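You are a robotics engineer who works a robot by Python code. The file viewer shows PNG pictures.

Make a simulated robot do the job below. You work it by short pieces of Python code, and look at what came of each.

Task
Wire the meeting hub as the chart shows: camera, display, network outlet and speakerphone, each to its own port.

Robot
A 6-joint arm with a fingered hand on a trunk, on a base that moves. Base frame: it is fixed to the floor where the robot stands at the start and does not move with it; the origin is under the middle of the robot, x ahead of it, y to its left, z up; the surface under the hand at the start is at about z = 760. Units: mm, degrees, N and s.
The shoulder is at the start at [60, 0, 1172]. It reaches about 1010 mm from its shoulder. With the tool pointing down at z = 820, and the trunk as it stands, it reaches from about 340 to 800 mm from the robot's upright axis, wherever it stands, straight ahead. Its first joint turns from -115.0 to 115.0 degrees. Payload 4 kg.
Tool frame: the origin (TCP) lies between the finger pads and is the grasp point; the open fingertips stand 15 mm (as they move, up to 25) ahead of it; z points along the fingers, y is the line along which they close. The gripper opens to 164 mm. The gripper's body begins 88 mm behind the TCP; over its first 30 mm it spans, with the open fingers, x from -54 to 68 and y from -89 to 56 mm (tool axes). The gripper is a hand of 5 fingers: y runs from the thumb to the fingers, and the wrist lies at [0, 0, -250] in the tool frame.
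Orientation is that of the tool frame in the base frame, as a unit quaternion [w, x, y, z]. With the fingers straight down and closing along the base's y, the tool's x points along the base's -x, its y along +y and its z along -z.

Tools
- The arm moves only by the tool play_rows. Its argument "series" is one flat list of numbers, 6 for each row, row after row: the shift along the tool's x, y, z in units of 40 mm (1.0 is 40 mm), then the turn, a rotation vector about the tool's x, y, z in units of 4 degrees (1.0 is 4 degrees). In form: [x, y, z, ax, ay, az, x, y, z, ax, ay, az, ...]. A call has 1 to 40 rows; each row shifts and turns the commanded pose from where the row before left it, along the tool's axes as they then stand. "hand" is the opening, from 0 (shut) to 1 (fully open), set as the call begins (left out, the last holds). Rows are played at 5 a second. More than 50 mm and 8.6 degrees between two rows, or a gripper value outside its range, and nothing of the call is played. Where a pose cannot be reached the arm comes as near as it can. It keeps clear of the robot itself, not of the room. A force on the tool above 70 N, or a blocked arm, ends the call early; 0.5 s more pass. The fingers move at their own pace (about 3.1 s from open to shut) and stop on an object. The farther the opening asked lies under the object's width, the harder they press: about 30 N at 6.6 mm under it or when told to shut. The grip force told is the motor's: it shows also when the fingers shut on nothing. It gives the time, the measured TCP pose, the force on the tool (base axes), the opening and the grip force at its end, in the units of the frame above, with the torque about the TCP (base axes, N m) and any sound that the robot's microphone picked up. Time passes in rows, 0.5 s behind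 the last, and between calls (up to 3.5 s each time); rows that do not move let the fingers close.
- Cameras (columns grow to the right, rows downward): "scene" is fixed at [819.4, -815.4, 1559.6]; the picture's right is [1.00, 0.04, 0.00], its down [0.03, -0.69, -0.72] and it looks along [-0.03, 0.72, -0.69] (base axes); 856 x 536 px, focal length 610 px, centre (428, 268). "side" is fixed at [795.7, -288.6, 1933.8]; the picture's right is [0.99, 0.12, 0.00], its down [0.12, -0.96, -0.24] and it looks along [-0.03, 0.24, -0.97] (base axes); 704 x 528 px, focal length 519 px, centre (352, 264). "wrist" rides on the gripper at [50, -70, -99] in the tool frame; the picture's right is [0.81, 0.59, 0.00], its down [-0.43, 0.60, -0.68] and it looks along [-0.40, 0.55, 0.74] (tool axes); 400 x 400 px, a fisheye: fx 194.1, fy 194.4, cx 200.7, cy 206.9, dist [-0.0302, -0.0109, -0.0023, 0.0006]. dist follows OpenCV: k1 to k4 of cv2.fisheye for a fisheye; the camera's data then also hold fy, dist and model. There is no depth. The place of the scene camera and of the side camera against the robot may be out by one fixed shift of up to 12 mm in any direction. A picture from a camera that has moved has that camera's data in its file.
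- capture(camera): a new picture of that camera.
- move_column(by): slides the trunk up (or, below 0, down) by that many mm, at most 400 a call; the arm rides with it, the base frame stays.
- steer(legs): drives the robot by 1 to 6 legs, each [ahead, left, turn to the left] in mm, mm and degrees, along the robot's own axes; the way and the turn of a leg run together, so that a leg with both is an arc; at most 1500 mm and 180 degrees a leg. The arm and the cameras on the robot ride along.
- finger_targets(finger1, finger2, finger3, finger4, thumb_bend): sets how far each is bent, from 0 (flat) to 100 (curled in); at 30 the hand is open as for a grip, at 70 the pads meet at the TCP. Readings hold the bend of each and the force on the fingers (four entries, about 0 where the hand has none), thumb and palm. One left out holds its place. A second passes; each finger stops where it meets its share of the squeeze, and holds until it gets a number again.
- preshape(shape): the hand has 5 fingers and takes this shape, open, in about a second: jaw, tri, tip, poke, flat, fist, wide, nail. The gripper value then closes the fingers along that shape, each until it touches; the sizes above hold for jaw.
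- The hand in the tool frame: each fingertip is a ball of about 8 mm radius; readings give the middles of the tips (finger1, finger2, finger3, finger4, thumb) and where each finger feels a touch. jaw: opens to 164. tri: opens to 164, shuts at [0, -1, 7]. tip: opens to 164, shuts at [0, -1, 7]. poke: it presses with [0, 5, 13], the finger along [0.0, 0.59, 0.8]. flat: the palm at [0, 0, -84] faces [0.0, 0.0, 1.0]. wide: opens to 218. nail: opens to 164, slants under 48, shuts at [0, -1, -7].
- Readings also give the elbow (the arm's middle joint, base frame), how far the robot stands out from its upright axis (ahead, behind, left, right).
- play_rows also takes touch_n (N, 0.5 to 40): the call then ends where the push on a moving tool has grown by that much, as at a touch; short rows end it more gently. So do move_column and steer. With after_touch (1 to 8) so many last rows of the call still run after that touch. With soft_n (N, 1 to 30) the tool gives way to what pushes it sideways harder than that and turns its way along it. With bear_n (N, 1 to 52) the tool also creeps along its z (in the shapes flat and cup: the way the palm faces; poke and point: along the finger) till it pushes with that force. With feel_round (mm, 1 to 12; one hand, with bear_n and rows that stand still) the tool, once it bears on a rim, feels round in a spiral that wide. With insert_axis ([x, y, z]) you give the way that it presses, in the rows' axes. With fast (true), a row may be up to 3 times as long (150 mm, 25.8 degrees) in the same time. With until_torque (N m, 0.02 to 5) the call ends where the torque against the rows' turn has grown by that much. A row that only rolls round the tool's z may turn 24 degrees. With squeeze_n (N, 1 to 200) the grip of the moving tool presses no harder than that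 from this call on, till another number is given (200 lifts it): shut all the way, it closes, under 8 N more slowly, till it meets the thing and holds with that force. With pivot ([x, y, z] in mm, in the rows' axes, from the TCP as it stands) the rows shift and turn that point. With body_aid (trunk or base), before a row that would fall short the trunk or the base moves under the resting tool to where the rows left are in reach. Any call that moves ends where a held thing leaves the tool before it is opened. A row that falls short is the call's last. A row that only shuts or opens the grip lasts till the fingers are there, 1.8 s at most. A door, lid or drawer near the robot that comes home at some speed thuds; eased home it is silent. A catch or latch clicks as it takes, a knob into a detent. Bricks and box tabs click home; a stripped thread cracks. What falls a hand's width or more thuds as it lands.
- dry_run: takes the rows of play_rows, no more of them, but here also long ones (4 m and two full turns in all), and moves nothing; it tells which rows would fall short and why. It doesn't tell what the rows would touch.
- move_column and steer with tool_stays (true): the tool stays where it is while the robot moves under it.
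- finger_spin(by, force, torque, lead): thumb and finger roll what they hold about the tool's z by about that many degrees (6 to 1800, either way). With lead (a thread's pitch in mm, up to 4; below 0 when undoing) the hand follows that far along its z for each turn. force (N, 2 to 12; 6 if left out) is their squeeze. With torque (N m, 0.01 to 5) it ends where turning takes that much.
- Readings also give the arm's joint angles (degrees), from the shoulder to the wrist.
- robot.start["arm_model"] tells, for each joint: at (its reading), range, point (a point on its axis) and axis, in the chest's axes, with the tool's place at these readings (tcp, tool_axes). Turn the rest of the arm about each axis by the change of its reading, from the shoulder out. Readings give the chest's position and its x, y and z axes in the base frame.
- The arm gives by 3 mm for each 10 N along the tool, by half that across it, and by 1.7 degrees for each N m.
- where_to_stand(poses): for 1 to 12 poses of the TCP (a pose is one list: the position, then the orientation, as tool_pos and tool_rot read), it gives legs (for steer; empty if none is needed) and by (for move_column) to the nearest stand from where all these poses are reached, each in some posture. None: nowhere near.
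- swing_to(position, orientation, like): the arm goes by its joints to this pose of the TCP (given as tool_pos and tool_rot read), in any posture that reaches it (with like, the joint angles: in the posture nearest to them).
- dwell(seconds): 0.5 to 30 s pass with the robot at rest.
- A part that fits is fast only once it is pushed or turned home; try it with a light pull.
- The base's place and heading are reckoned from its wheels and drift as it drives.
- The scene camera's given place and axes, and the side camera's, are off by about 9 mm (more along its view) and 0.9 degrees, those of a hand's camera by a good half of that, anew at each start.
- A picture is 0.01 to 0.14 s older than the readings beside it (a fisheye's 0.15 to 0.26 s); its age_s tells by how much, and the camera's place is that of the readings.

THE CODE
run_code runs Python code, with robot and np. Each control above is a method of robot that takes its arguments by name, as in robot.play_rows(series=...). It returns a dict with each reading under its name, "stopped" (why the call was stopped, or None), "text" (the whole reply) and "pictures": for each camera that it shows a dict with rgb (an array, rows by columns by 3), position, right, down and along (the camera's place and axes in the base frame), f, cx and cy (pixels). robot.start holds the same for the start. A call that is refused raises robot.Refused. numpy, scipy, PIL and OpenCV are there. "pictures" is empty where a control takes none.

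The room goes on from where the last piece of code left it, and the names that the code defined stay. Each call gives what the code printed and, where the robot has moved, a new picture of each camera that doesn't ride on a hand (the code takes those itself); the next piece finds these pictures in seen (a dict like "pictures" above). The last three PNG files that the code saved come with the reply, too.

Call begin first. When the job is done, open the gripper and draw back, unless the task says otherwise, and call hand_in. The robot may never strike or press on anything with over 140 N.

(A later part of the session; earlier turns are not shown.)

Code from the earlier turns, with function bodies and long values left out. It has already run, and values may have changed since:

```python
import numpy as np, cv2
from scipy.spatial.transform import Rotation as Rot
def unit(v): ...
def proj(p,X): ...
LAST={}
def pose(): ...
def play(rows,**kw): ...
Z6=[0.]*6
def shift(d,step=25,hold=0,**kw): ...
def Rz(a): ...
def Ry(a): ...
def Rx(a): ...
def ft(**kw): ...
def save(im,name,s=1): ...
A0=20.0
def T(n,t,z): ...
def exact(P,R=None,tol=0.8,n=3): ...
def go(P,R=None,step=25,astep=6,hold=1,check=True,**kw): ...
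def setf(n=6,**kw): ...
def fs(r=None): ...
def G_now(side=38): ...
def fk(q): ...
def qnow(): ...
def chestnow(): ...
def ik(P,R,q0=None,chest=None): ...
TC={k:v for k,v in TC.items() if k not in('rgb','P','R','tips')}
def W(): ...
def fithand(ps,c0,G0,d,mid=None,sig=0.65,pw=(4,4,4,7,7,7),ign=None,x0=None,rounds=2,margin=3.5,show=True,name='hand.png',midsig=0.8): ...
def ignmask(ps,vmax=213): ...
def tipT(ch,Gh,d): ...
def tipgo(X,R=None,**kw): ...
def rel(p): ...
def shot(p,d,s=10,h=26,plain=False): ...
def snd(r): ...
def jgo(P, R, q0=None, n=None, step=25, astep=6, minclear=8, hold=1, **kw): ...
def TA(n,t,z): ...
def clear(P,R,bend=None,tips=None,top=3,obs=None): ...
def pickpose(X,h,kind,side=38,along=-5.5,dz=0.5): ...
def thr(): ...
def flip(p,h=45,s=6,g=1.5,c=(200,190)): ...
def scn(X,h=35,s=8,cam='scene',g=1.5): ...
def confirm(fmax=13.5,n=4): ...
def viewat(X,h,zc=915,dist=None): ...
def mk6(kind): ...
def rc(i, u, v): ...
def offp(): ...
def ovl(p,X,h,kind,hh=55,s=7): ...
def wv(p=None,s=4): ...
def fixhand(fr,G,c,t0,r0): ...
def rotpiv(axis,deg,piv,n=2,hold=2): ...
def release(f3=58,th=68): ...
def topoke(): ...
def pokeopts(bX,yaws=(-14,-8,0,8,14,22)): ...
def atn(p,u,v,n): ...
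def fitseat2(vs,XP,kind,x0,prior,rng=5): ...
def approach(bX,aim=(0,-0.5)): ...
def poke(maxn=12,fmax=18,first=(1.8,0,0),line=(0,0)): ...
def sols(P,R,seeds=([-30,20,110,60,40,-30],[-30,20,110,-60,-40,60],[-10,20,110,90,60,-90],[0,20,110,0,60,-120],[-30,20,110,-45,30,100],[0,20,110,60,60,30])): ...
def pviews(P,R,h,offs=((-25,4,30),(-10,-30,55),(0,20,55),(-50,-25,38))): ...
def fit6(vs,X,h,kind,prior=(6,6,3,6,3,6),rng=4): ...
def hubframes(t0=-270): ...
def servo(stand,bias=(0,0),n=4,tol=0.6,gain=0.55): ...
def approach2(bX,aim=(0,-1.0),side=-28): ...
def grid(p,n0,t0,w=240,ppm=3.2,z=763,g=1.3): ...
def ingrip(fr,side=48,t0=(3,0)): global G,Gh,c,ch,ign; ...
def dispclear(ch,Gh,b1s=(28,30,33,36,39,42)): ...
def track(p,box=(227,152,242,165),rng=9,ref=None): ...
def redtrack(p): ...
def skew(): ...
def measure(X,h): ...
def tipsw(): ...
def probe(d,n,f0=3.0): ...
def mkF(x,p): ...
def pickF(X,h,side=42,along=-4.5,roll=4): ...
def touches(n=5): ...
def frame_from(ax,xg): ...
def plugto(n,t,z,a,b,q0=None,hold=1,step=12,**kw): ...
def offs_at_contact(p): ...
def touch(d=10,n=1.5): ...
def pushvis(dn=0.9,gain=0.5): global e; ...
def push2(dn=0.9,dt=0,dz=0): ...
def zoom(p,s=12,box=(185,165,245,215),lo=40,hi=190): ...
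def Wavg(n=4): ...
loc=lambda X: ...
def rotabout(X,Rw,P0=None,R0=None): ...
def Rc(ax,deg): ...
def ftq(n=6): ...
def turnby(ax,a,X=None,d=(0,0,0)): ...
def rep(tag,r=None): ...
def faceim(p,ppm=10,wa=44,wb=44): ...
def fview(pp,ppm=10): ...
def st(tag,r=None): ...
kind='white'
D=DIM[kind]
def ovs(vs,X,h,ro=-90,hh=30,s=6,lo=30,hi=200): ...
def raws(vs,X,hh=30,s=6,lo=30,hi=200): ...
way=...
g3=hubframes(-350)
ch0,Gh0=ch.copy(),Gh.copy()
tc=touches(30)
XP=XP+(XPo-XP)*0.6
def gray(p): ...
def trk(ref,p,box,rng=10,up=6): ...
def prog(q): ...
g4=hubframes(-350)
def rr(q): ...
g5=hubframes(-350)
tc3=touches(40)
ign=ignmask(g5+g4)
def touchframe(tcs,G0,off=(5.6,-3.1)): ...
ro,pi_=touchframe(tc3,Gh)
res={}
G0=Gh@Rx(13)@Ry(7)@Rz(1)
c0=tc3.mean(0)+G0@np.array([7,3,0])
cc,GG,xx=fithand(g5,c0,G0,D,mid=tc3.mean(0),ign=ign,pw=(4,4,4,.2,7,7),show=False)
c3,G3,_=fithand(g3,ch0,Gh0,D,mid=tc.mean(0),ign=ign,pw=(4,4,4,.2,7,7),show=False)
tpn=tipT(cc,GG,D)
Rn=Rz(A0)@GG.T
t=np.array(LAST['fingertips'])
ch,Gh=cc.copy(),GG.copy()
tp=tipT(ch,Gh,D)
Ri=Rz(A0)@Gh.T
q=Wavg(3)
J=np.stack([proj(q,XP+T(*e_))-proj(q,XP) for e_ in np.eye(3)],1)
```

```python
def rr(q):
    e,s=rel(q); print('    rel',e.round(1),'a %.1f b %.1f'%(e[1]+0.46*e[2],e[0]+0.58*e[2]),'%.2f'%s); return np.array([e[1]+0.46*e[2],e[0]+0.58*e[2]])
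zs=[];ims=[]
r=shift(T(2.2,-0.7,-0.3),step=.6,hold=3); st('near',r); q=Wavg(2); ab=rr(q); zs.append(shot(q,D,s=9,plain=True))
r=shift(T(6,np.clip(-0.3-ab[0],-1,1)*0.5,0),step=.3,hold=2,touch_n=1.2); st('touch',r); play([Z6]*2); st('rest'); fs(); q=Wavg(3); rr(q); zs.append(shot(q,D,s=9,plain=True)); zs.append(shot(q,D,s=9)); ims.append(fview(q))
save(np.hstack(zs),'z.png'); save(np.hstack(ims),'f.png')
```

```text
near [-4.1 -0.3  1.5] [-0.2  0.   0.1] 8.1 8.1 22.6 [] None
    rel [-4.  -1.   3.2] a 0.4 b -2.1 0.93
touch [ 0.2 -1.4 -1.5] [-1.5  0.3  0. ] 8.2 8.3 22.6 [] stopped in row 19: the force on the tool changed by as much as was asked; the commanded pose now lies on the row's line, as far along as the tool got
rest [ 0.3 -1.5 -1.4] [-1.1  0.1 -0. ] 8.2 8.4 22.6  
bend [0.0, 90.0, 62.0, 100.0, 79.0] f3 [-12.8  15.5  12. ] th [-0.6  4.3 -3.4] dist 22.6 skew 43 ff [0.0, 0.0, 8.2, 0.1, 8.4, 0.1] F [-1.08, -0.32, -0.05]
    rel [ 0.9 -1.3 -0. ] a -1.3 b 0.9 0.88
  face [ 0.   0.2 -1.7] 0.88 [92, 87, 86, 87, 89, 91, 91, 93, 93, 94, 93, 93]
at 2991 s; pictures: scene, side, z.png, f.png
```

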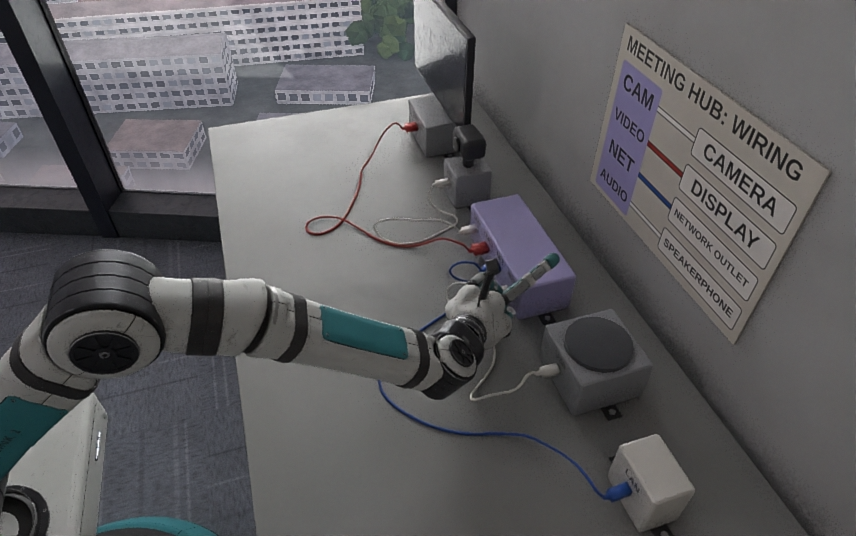

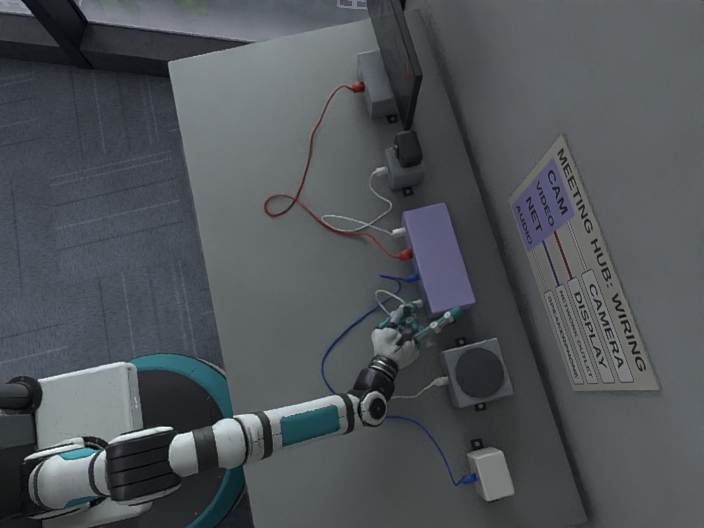

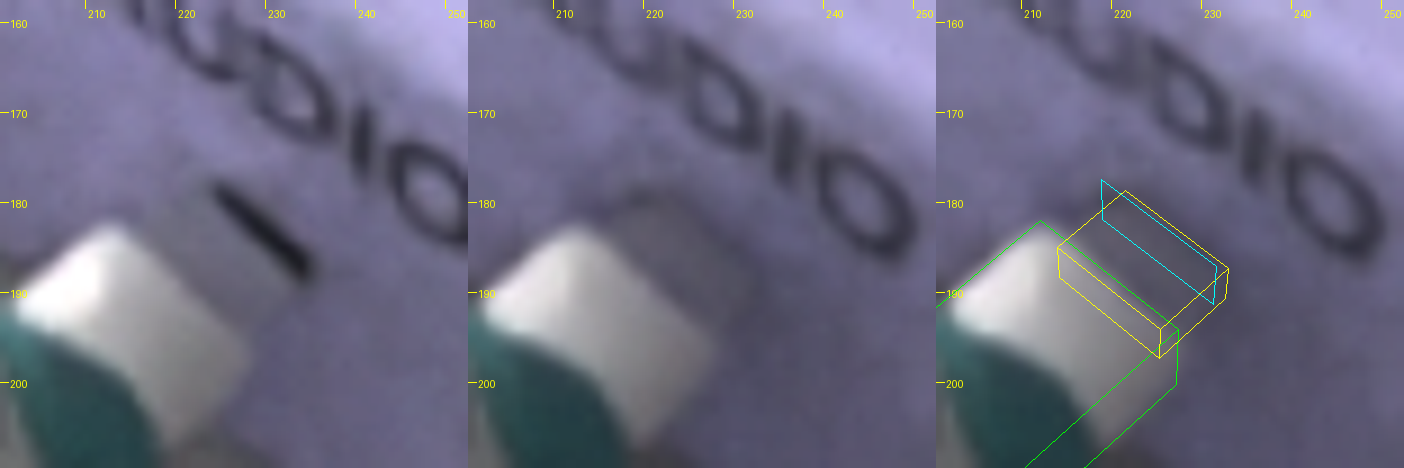

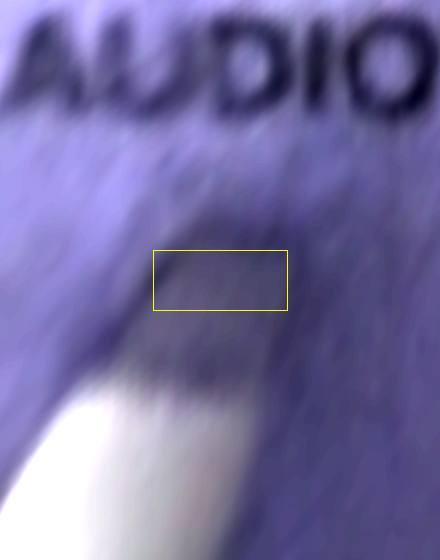

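```python
def retry(dt,dz,back=2.2):
    global q
    zs=[]
    r=shift(T(-back,0,0),step=.6,hold=1); r=shift(T(0,dt,dz),step=.5,hold=3); st('off',r); q=Wavg(2); ab=rr(q); zs.append(shot(q,D,s=9,plain=True))
    r=shift(T(back+3,0,0),step=.3,hold=2,touch_n=1.2); st('touch',r); play([Z6]*2); st('rest'); fs(); q=Wavg(3); ab=rr(q); zs.append(shot(q,D,s=9,plain=True)); zs.append(shot(q,D,s=9))
    f=fview(q); f=cv2.resize(f,(int(440*468/560),468)); save(np.hstack(zs+[f]),'z.png'); return ab
ab=retry(1.6,-1.5)
```

```text
off [-2.2  0.4 -2.4] [-0.2  0.1 -0.1] 8.3 8.1 22.6 [] None
    rel [ 0.2  1.7 -2.6] a 0.5 b -1.3 0.88
touch [ 2.9  2.3 -1. ] [-0.1 -0.4 -0.1] 7.3 7.1 22.4 [] stopped in row 15: the force on the tool changed by as much as was asked; the commanded pose now lies on the row's line, as far along as the tool got
rest [ 2.9  2.3 -1. ] [-1.1  0.2 -0.2] 7.3 7.1 22.4  
bend [0.0, 90.0, 62.0, 100.0, 80.0] f3 [-13.   14.6  12.1] th [-0.6  4.3 -3.4] dist 22.4 skew 44 ff [0.0, 0.0, 7.3, 0.1, 7.1, 0.0] F [-1.05, -0.23, -0.22]
    rel [1.6 0.5 0.8] a 0.9 b 2.0 0.87
  face [-0.   0.2 -1.7] 0.87 [97, 92, 84, 74, 66, 64, 65, 67, 69, 69, 69, 69]
at 2997 s; pictures: scene, side, z.png
```

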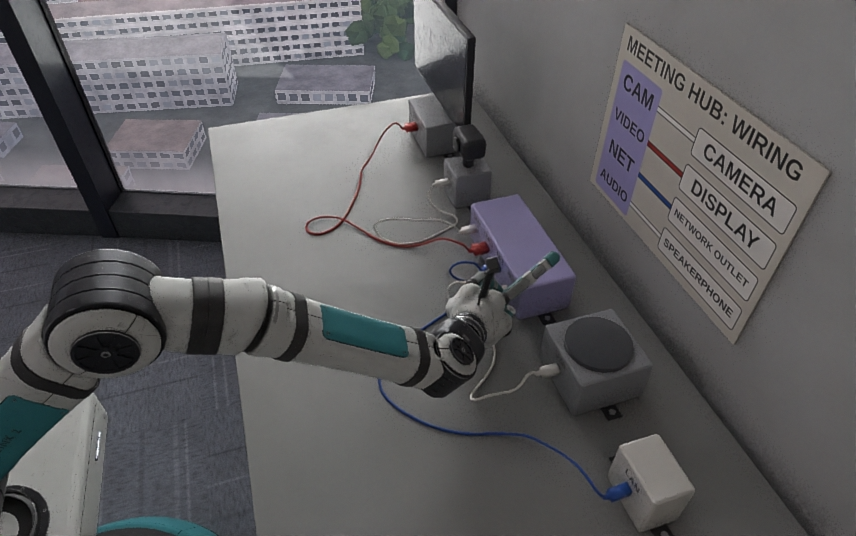

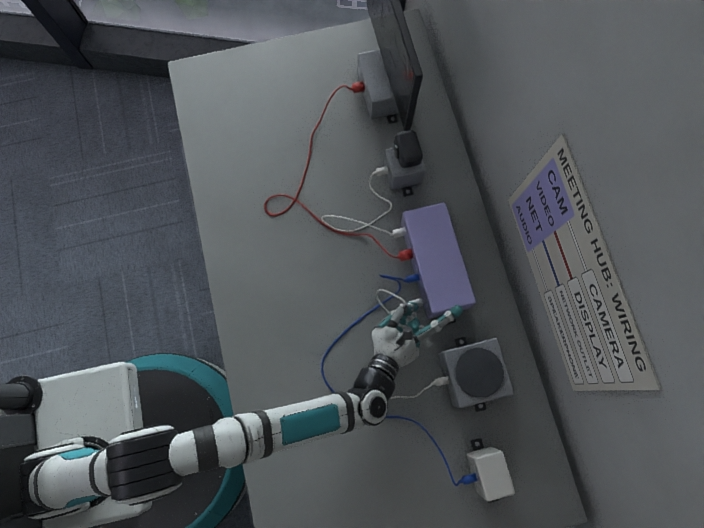

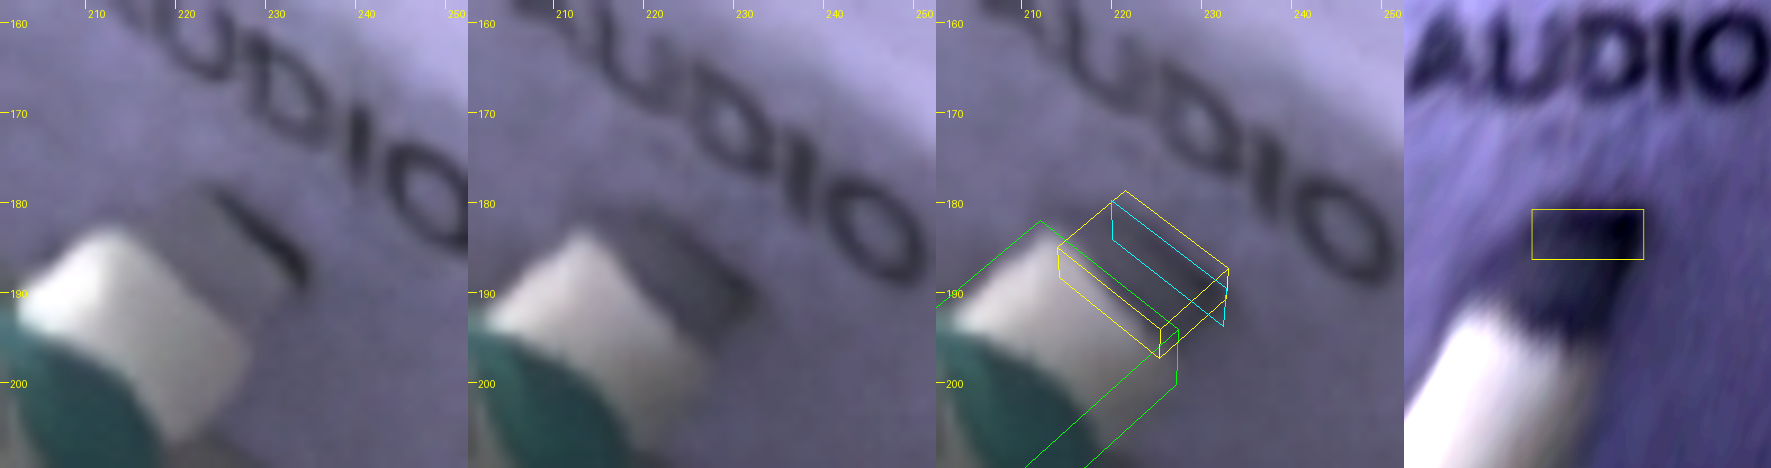

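```python
r=shift(T(-6,0,0),step=.8,hold=1); st('off',r); fs()
r=shift(T(-30,0,12),step=4); r=shift(T(-20,0,30),step=8); fs()
Gh=Gh@Rx(5)@Rz(-3)
zs=[]
for w in way[4::-1]:
    plugto(*w); fs(); zs.append(zoom(W(),4,(165,160,250,240),20,240))
save(np.hstack(zs),'z.png')
```

```text
off [-5.9 -0.7 -2.3] [ 0.6 -0.2 -0.8] 6.7 6.6 20.5 [] None
bend [0.0, 90.0, 63.0, 100.0, 80.0] f3 [-11.9  12.6  10.4] th [ 0.7  5.3 -4. ] dist 20.5 skew 45 ff [0.0, 0.1, 6.7, 0.0, 6.6, 0.0] F [0.6, 0.0, -0.8]
bend [0.0, 90.0, 63.0, 100.0, 80.0] f3 [-12.7  13.3  11. ] th [ 0.7  5.3 -4. ] dist 21.6 skew 44 ff [0.0, 0.0, 6.6, 0.0, 6.6, 0.0] F [0.4, -0.6, 0.1]
(710, -380, 850) [ -5.  18. 103.  67.  37.  35.] [-0.3 -0.1 -0.3] [0.0, 0.1, 6.6, 0.0, 6.6, 0.0] skew 45
bend [0.0, 90.0, 63.0, 100.0, 80.0] f3 [-13.2  12.7  11.6] th [ 0.7  5.3 -4. ] dist 22.2 skew 45 ff [0.0, 0.1, 6.6, 0.0, 6.6, 0.0] F [-0.2, -0.2, -0.3]
(660, -370, 850) [-11.  12. 106.  41.  36.  37.] [-0.2 -0.2 -1. ] [0.1, 0.0, 6.6, 0.1, 6.6, 0.0] skew 45
bend [0.0, 90.0, 64.0, 100.0, 80.0] f3 [-13.2  12.7  11.6] th [ 0.7  5.3 -4. ] dist 22.2 skew 45 ff [0.1, 0.0, 6.6, 0.1, 6.6, 0.0] F [-0.1, -0.3, -1.0]
(610, -345, 840) [-15.   8. 112.  38.  36.   4.] [ 0.4 -0.1  0. ] [0.0, 0.0, 6.7, 0.0, 6.6, 0.1] skew 45
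bend [0.0, 90.0, 64.0, 100.0, 80.0] f3 [-13.2  12.7  11.6] th [ 0.7  5.3 -4. ] dist 22.2 skew 45 ff [0.0, 0.0, 6.7, 0.0, 6.6, 0.1] F [0.4, 0.0, 0.0]
(560, -310, 825) [-16.   5. 119.  50.  38. -38.] [ 0.2  0.2 -0.2] [0.0, 0.0, 6.6, 0.0, 6.8, 0.1] skew 45
bend [0.0, 90.0, 64.0, 100.0, 80.0] f3 [-13.2  12.7  11.6] th [ 0.7  5.3 -4. ] dist 22.2 skew 45 ff [0.0, 0.0, 6.6, 0.0, 6.8, 0.1] F [0.1, 0.2, -0.2]
(525, -280, 800) [-15.   9. 122.  64.  45. -79.] [-0.8  0.5 -0.5] [0.0, 0.0, 6.6, 0.0, 6.6, 0.0] skew 45
bend [0.0, 90.0, 64.0, 100.0, 80.0] f3 [-13.2  12.7  11.6] th [ 0.7  5.3 -4. ] dist 22.2 skew 45 ff [0.0, 0.0, 6.6, 0.0, 6.6, 0.0] F [-0.9, 0.2, -0.5]
at 3018 s; pictures: scene, side, z.png
```

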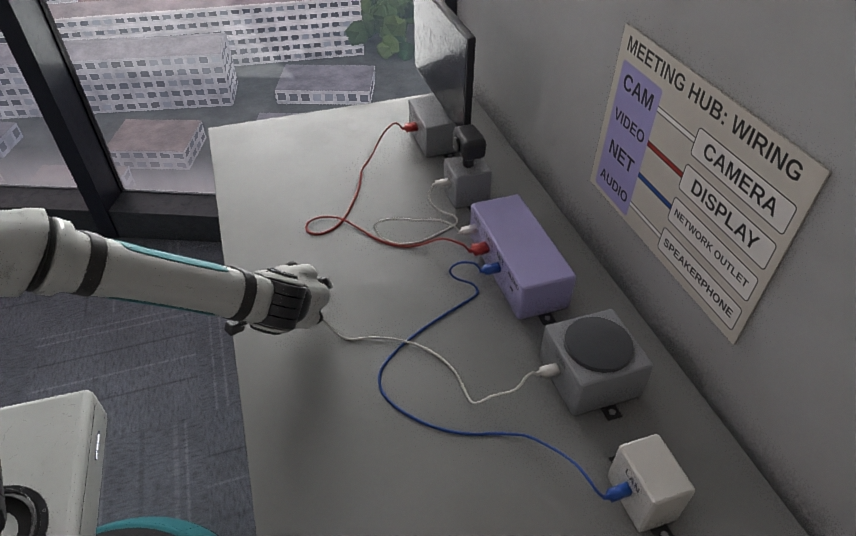

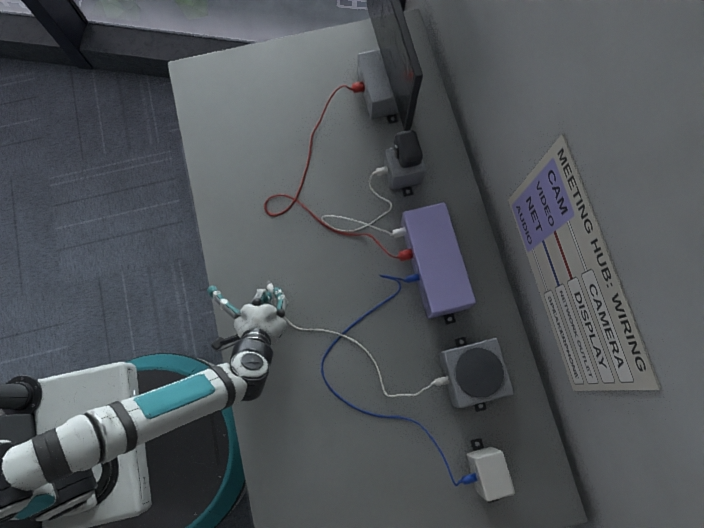

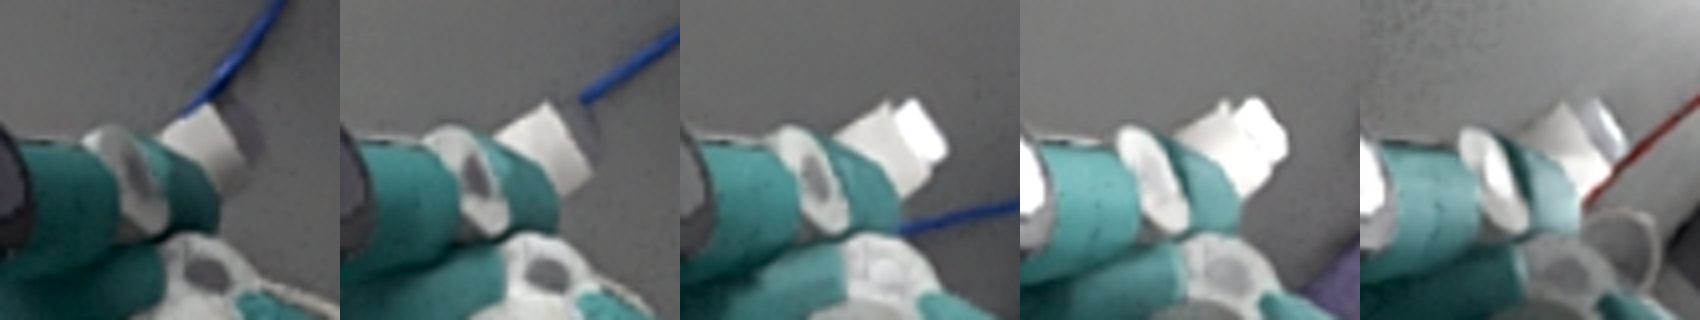

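```python
g6=[Wavg(3)]
plugto(560,-300,805,70,-75,hold=3); g6.append(Wavg(3))
plugto(575,-300,805,45,-70,hold=3); g6.append(Wavg(3))
tc4=touches(30); fs(); ign=ignmask(g6+g5)
save(np.hstack([zoom(q_,10,(185,168,240,222),30,250) for q_ in g6]),'z.png')
res={}
for r0 in (0,12,24):
    G0=Gh@Rx(r0)@Ry(8)@Rz(-5); c0=tc4.mean(0)+G0@np.array([6,3,0])
    cc,GG,xx=fithand(g6[1:],c0,G0,D,mid=tc4.mean(0),ign=ign,pw=(4,4,4,8,10,10),show=(r0==12)); res[r0]=(cc,GG)
    print('   ',r0,(Gh.T@(cc-ch)).round(1),np.degrees(Rot.from_matrix(Gh.T@GG).as_rotvec()).round(1),'touch',[(GG.T@(x-cc)).round(1) for x in tc4],'cam',(GG.T@(TC['position']-cc)).round())
```

```text
Traceback (most recent call last):
  File "code370", line 2, in <module>
    plugto(560,-300,805,70,-75,hold=3); g6.append(Wavg(3))
    ~~~~~~^^^^^^^^^^^^^^^^^^^^^^^^^^^^
  File "code290", line 8, in plugto
    r=jgo(Pp,Rr,q0=q0,hold=hold,step=step,astep=4,**kw); print((n,t,z),qnow().round(),Ft().round(1),LAST['finger forces'],'skew %.0f'%skew()); assert LAST['finger forces'][2]>3; return r
  File "code67", line 14, in jgo
    cl=min((clear(p,r,top=1)[0] for p,r in ws[1:]),key=lambda c:c[2]); assert cl[2]>minclear,cl
                                                                              ^^^^^^^^^^^^^^
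AssertionError: ('table', 'f3tip', 3.8)
at 3018 s; pictures: none, as the robot has not moved
```

```python
g6=[Wavg(3)]
for w in way[1:4]:
    plugto(*w,hold=3); g6.append(Wavg(3))
tc4=touches(30); fs(); ign=ignmask(g6+g5)
save(np.hstack([zoom(q_,8,(185,168,240,222),30,250) for q_ in g6]),'z.png')
res={}
for r0 in (0,12,24):
    G0=Gh@Rx(r0)@Ry(8)@Rz(-5); c0=tc4.mean(0)+G0@np.array([6,3,0])
    cc,GG,xx=fithand(g6[2:],c0,G0,D,mid=tc4.mean(0),ign=ign,pw=(4,4,4,8,10,10),show=(r0==12)); res[r0]=(cc,GG)
    print('   ',r0,(Gh.T@(cc-ch)).round(1),np.degrees(Rot.from_matrix(Gh.T@GG).as_rotvec()).round(1),'touch',[(GG.T@(x-cc)).round(1) for x in tc4],'cam',(GG.T@(TC['position']-cc)).round())
```

```text
(560, -310, 825) [-16.   5. 120.  51.  37. -40.] [-0.4 -0.3 -0.1] [0.0, 0.0, 6.6, 0.0, 6.6, 0.0] skew 45
(610, -345, 840) [-15.   7. 112.  38.  36.   5.] [ 0.4  0.1 -0.2] [0.0, 0.1, 6.7, 0.0, 6.8, 0.1] skew 43
(660, -370, 850) [-11.  12. 105.  40.  36.  36.] [-0.2 -0.1 -0.2] [0.0, 0.0, 6.6, 0.0, 6.8, 0.0] skew 43
bend [0.0, 90.0, 64.0, 100.0, 80.0] f3 [-13.4  11.6  10.3] th [ 0.7  5.3 -4. ] dist 21.0 skew 43 ff [0.0, 0.1, 6.7, 0.0, 6.7, 0.0] F [-0.5, 0.21, -0.03]
x [-0.28 -0.12  2.92 22.88 13.96  5.59] sd [0.19 0.17 0.34 0.38 0.33 0.18] cost 239.3 580
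    0 [-2.2 -2.3  3.4] [23.5 20.8 -1. ] touch [array([-4.4, -3.5, -7.7]), array([-6.2, -3.6,  1.7])] cam [-84.   2. 112.]
x [-0.16  0.3   2.24 11.26 12.99  2.65] sd [0.2  0.1  0.36 0.38 0.34 0.17] cost 235.8 580
    12 [-2.2 -2.3  3.2] [23.5 20.8 -1. ] touch [array([-4.5, -3.5, -7.5]), array([-6.3, -3.6,  1.9])] cam [-84.   2. 112.]
x [-0.05  0.56  1.5  -0.24 11.75 -0.36] sd [0.21 0.04 0.37 0.38 0.35 0.16] cost 235.0 582
    24 [-2.2 -2.2  3.1] [23.6 20.6 -1.1] touch [array([-4.6, -3.6, -7.4]), array([-6.4, -3.6,  2. ])] cam [-84.   2. 112.]
at 3036 s; pictures: scene, side, z.png, hand.png
```

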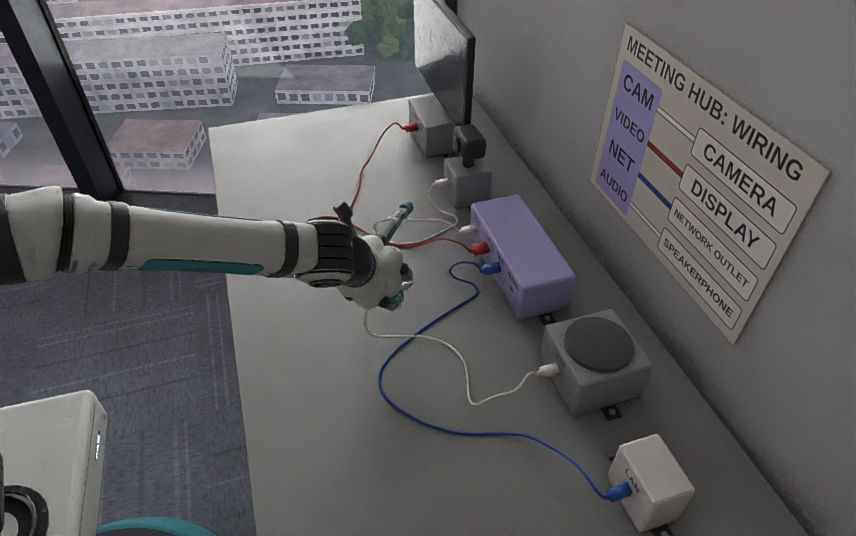

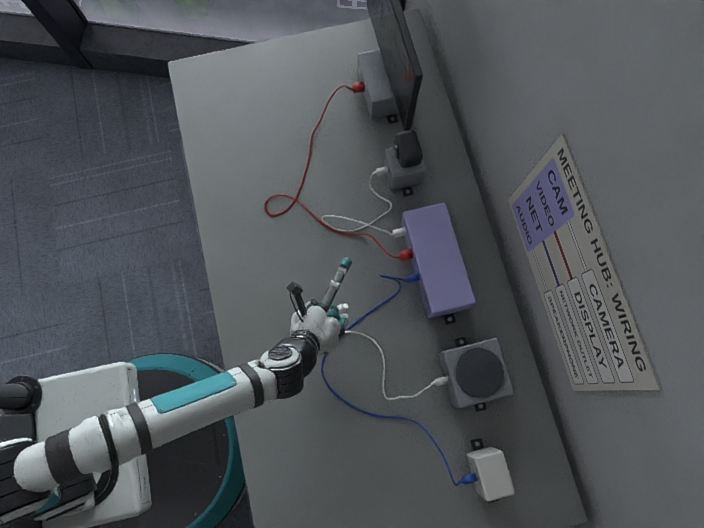

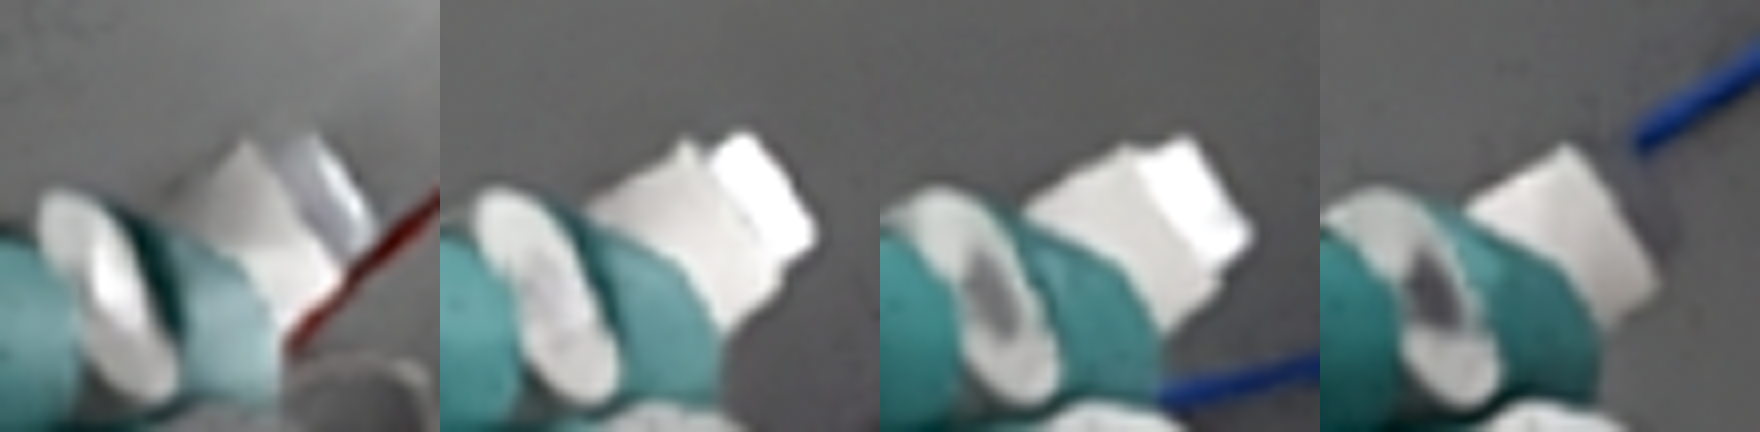

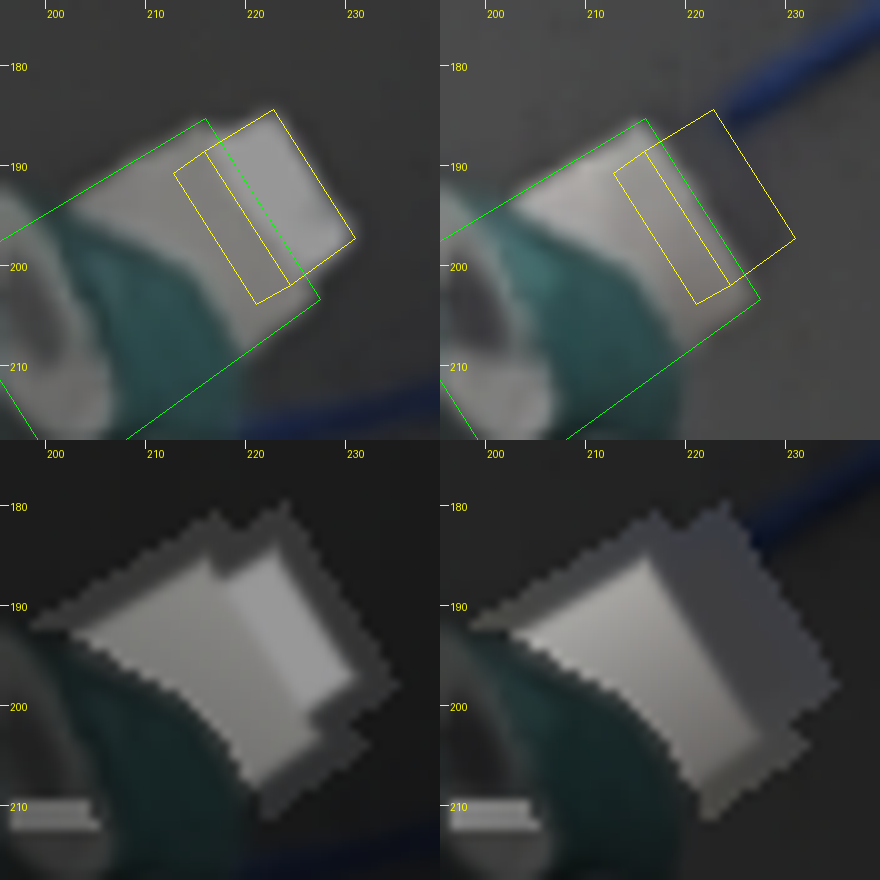

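```python
ch,Gh=res[12]; ch=ch+Gh@np.array([0,0,0.]) 
ch=ch+unit(ch-TC['position'])*2.5   # touches say it lies a little deeper along the line of sight
print([(Gh.T@(x-ch)).round(1) for x in tc4]); t=np.array(LAST['fingertips']); print('f3',Gh.T@(t[2]-ch),'th',Gh.T@(t[4]-ch))
def setpose(n_,t_,hd,lam,nd):
    Rp=Rz(hd)@Ry(nd)@Rx(-90+lam)
    cs=np.array([[x,y,z] for x in (-14,14) for y in (-8,8) for z in (-4.35,4.35)]+[[22.5,y,z] for y in (-6,6) for z in (-2.25,2.25)])
    zc=761-(cs@Rp.T)[:,2].min(); Rr=Rp@Gh.T
    return TA(n_,t_,zc)-Rr@ch,Rr
for hd in (105,):
  for lam in (10,15,20,25):
    for nd in (0,6,12):
        Pp,Rr=setpose(520,-290,hd,lam,nd); print(hd,lam,nd,ik(Pp,Rr,np.array([-15,9,122,64,45,-79.]))[0].round(),clear(Pp,Rr,top=4))
```

```text
[array([-6. , -3.5, -5.5]), array([-7.8, -3.5,  3.9])]
f3 [-5.79 -1.67 -8.29] th [-11.66  -5.49  11.56]
105 10 0 [ -16.    8.  133.   92.   35. -111.] [('table', 'f5prox', -7.2), ('table', 'f5mid', -7.2), ('table', 'f5tip', -0.4), ('table', 'f3tip', 0.8)]
105 10 6 [ -19.    6.  132.   81.   30. -100.] [('table', 'f5prox', 0.7), ('table', 'f5mid', 0.7), ('table', 'f3tip', 2.9), ('table', 'f1tip', 3.5)]
105 10 12 [-21.   5. 130.  66.  26. -85.] [('table', 'f1tip', 2.4), ('table', 'f3tip', 4.8), ('table', 'f5prox', 8.4), ('table', 'f5mid', 8.4)]
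105 15 0 [ -15.    9.  131.   84.   37. -101.] [('table', 'f5prox', -3.1), ('table', 'f5mid', -3.1), ('table', 'f3tip', 0.3), ('table', 'f5tip', 2.0)]
105 15 6 [-18.   7. 129.  73.  33. -89.] [('table', 'f3tip', 2.3), ('table', 'f5prox', 4.7), ('table', 'f5mid', 4.7), ('table', 'f5tip', 7.0)]
105 15 12 [-21.   6. 127.  59.  30. -75.] [('table', 'f3tip', 4.3), ('table', 'f5mid', 11.7), ('table', 'f5tip', 11.7), ('table', 'f5prox', 12.4)]
105 20 0 [-15.  10. 128.  77.  40. -91.] [('table', 'f3tip', -0.3), ('table', 'f5prox', 0.9), ('table', 'f5mid', 0.9), ('table', 'f5tip', 4.4)]
105 20 6 [-17.   8. 127.  66.  36. -80.] [('table', 'f3tip', 1.8), ('table', 'f5prox', 8.7), ('table', 'f5mid', 8.7), ('table', 'f5tip', 9.3)]
105 20 12 [-20.   8. 124.  54.  34. -67.] [('table', 'f3tip', 3.7), ('table', 'f5mid', 14.0), ('table', 'f5tip', 14.0), ('table', 'f5prox', 16.4)]
105 25 0 [-14.  11. 126.  72.  43. -83.] [('table', 'f3tip', -0.9), ('table', 'f5prox', 4.9), ('table', 'f5mid', 4.9), ('table', 'f5tip', 6.6)]
105 25 6 [-17.  10. 124.  62.  40. -72.] [('table', 'f3tip', 1.1), ('table', 'f5mid', 11.5), ('table', 'f5tip', 11.5), ('table', 'f5prox', 12.7)]
105 25 12 [-19.   9. 122.  50.  38. -60.] [('table', 'f3tip', 3.1), ('table', 'f5tip', 15.9), ('table', 'f5mid', 16.2), ('table', 'f5prox', 20.2)]
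at 3036 s; pictures: none, as the robot has not moved
```

```python
Pp,Rr=setpose(525,-290,110,14,6); qs=ik(Pp,Rr,np.array([-18,7,129,73,33,-89.]))[0]; print(qs.round(),clear(Pp,Rr,top=4))
P0,R0=pose(); qm=(qnow()+qs)/2; cp,ch_=chestnow(); pm,rm=fk(qm); Pm=cp+Rz(ch_)@pm+[0,0,25]; Rm=Rz(ch_)@rm
r=jgo(Pm,Rm,qm,step=12,astep=4); fs()
r=jgo(Pp+[0,0,35],Rr,qs,step=12,astep=4); fs(); print(qnow().round())
r=go(Pp+[0,0,10],Rr,step=5,hold=2,check=False)
zs=[zoom(W(),6,(165,160,250,240),20,250)]
r=shift([0,0,-14],step=.5,touch_n=1.5,hold=1); print(r['stopped']); play([Z6]*3); fs(); print(pose()[0]-Pp,clear(*pose(),top=3),LAST.get('touch'))
zs.append(zoom(W(),6,(165,160,250,240),20,250)); save(np.hstack(zs),'z.png')
```

```text
[-16.   9. 127.  71.  37. -93.] [('table', 'f3tip', 2.5), ('table', 'f5prox', 3.9), ('table', 'f5mid', 3.9), ('table', 'f5tip', 6.5)]
bend [0.0, 90.0, 64.0, 100.0, 80.0] f3 [-13.4  11.6  10.3] th [ 0.7  5.3 -4. ] dist 21.0 skew 43 ff [0.0, 0.0, 6.6, 0.1, 6.8, 0.0] F [0.0, 1.1, -0.3]
bend [0.0, 90.0, 64.0, 100.0, 80.0] f3 [-13.4  11.6  10.3] th [ 0.7  5.3 -4. ] dist 21.0 skew 43 ff [0.1, 0.0, 6.7, 0.0, 6.9, 0.0] F [0.3, 0.2, -0.9]
[-16.   6. 125.  64.  39. -85.]
None
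bend [0.0, 90.0, 64.0, 100.0, 80.0] f3 [-13.4  11.6  10.3] th [ 0.7  5.3 -4. ] dist 21.0 skew 43 ff [0.0, 0.0, 7.0, 0.0, 7.3, 0.1] F [-0.04, 0.14, 0.66]
[ 1.84  0.2  -1.19] [('table', 'f3tip', 1.3), ('table', 'f5prox', 2.8), ('table', 'f5mid', 2.8)] [None, None, [-11.6, 12.2, 8.5], None, [-4.0, 8.1, 2.2]]
at 3055 s; pictures: scene, side, z.png
```

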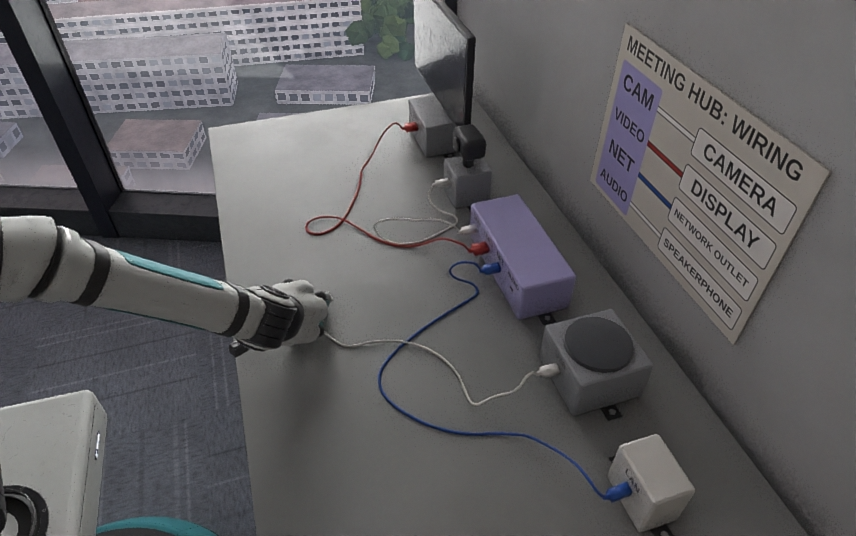

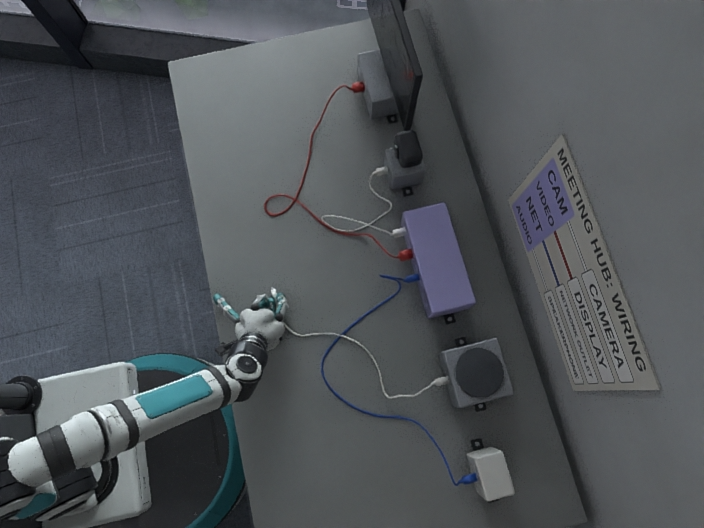

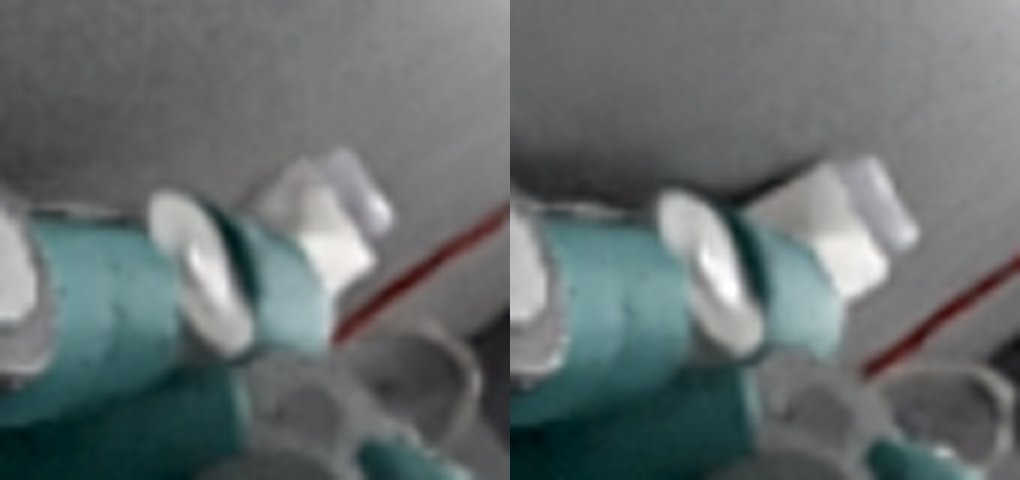

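```python
zs=[]
for b in (66,63,60):
    r=ft(finger3=b); r=play([Z6]*3); fs(); print(snd(r),clear(*pose(),top=2)); zs.append(zoom(W(),6,(165,160,250,240),20,250))
save(np.hstack(zs),'z.png')
```

```text
bend [0.0, 91.0, 63.0, 100.0, 78.0] f3 [-14.9  14.8  10.2] th [ 0.2  2.5 -2.1] dist 23.0 skew 32 ff [0.0, 0.0, 9.8, 0.1, 9.9, 0.0] F [0.28, 0.14, 0.4]
[] [('table', 'f5prox', 0.7), ('table', 'f5mid', 0.7)]
bend [0.0, 90.0, 63.0, 100.0, 84.0] f3 [-14.   18.9   6.2] th [-0.3  2.4  1.9] dist 21.9 skew 11 ff [0.0, 0.0, 2.7, 0.1, 2.3, 0.0] F [0.14, 0.03, 0.68]
[] [('table', 'f5tip', 3.1), ('table', 'f5prox', 3.7)]
bend [0.0, 91.0, 61.0, 100.0, 73.0] f3 [-16.5  21.8   6.3] th [ 0.   0.1 -0.4] dist 28.1 skew 14 ff [0.1, 0.1, 0.1, 0.0, 0.0, 0.1] F [-0.01, 0.1, 0.69]
[] [('table', 'f5mid', -3.4), ('table', 'f5tip', -3.4)]
at 3062 s; pictures: scene, side, z.png
```

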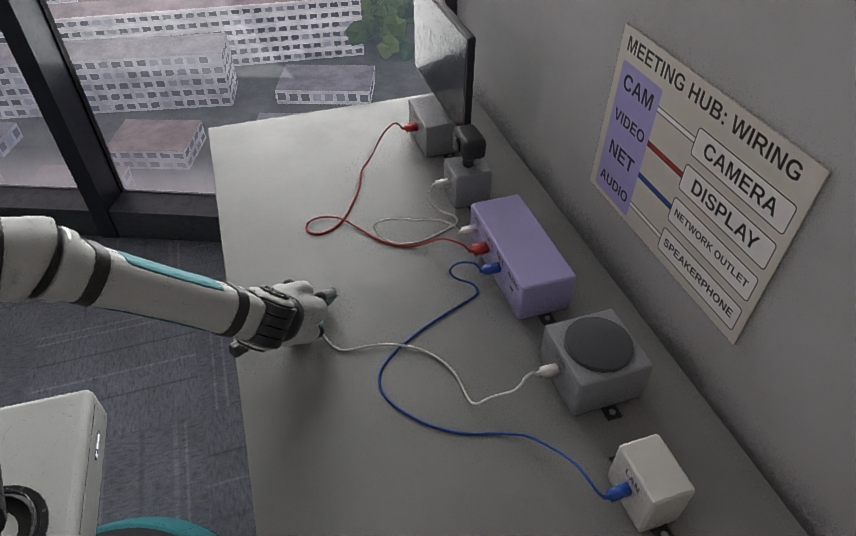

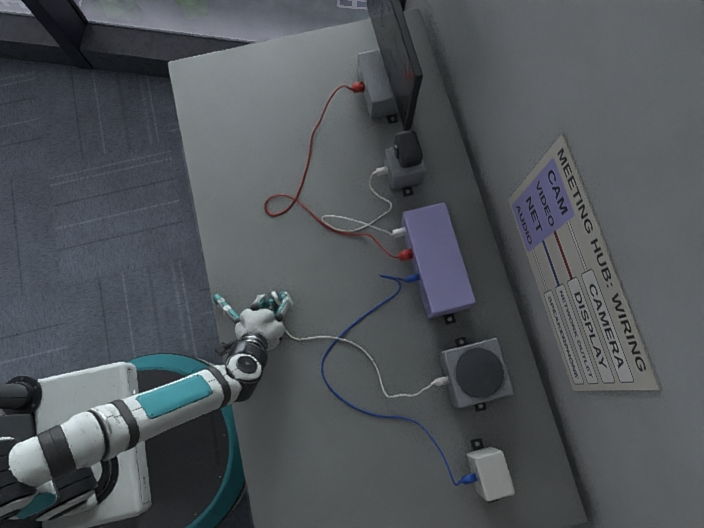

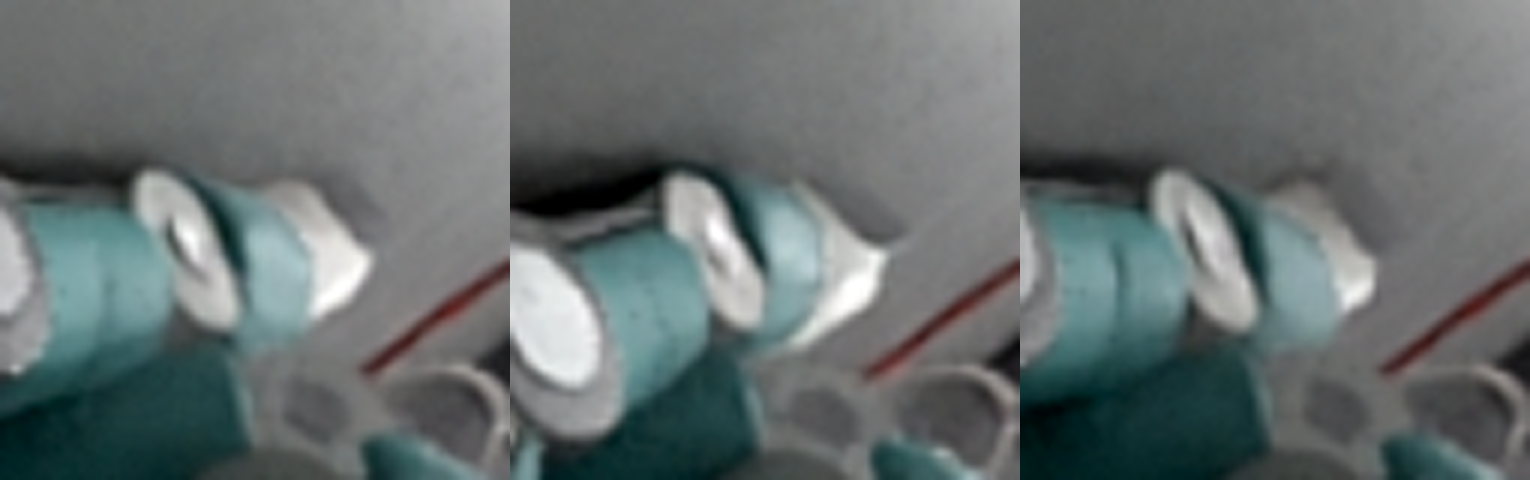

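```python
r=ft(finger3=58); fs()
r=shift([0,0,3],step=1,hold=1); r=shift(np.array([0,0,35.]),step=3,touch_n=2.5); print(r['stopped'])
setf(thumb_bend=73,finger3=58.5); fs()
X=TA(525,-292,769); h=110
P,R=pickpose(X,h,kind,side=42,dz=1.3); jgo(P+[0,0,55],R)
vb=measure(X,h)
save(np.vstack([raws(vb,X),ovs(vb,X,h)]),'raw.png')
```

```text
bend [0.0, 91.0, 57.0, 100.0, 74.0] f3 [-19.4  27.7   5.8] th [-0.2  1.7 -1.2] dist 33.1 skew 12 ff [0.0, 0.1, 0.0, 0.0, 0.0, 0.0] F [0.38, 0.0, 0.46]
None
bend [0.0, 91.0, 58.0, 100.0, 75.0] f3 [-19.  26.   6.] th [-0.1 -1.9  3. ] dist 33.8 skew 5 ff [0.0, 0.1, 0.1, 0.1, 0.0, 0.0] F [-0.06, -0.32, 0.17]
at 3085 s; pictures: scene, side, raw.png
```

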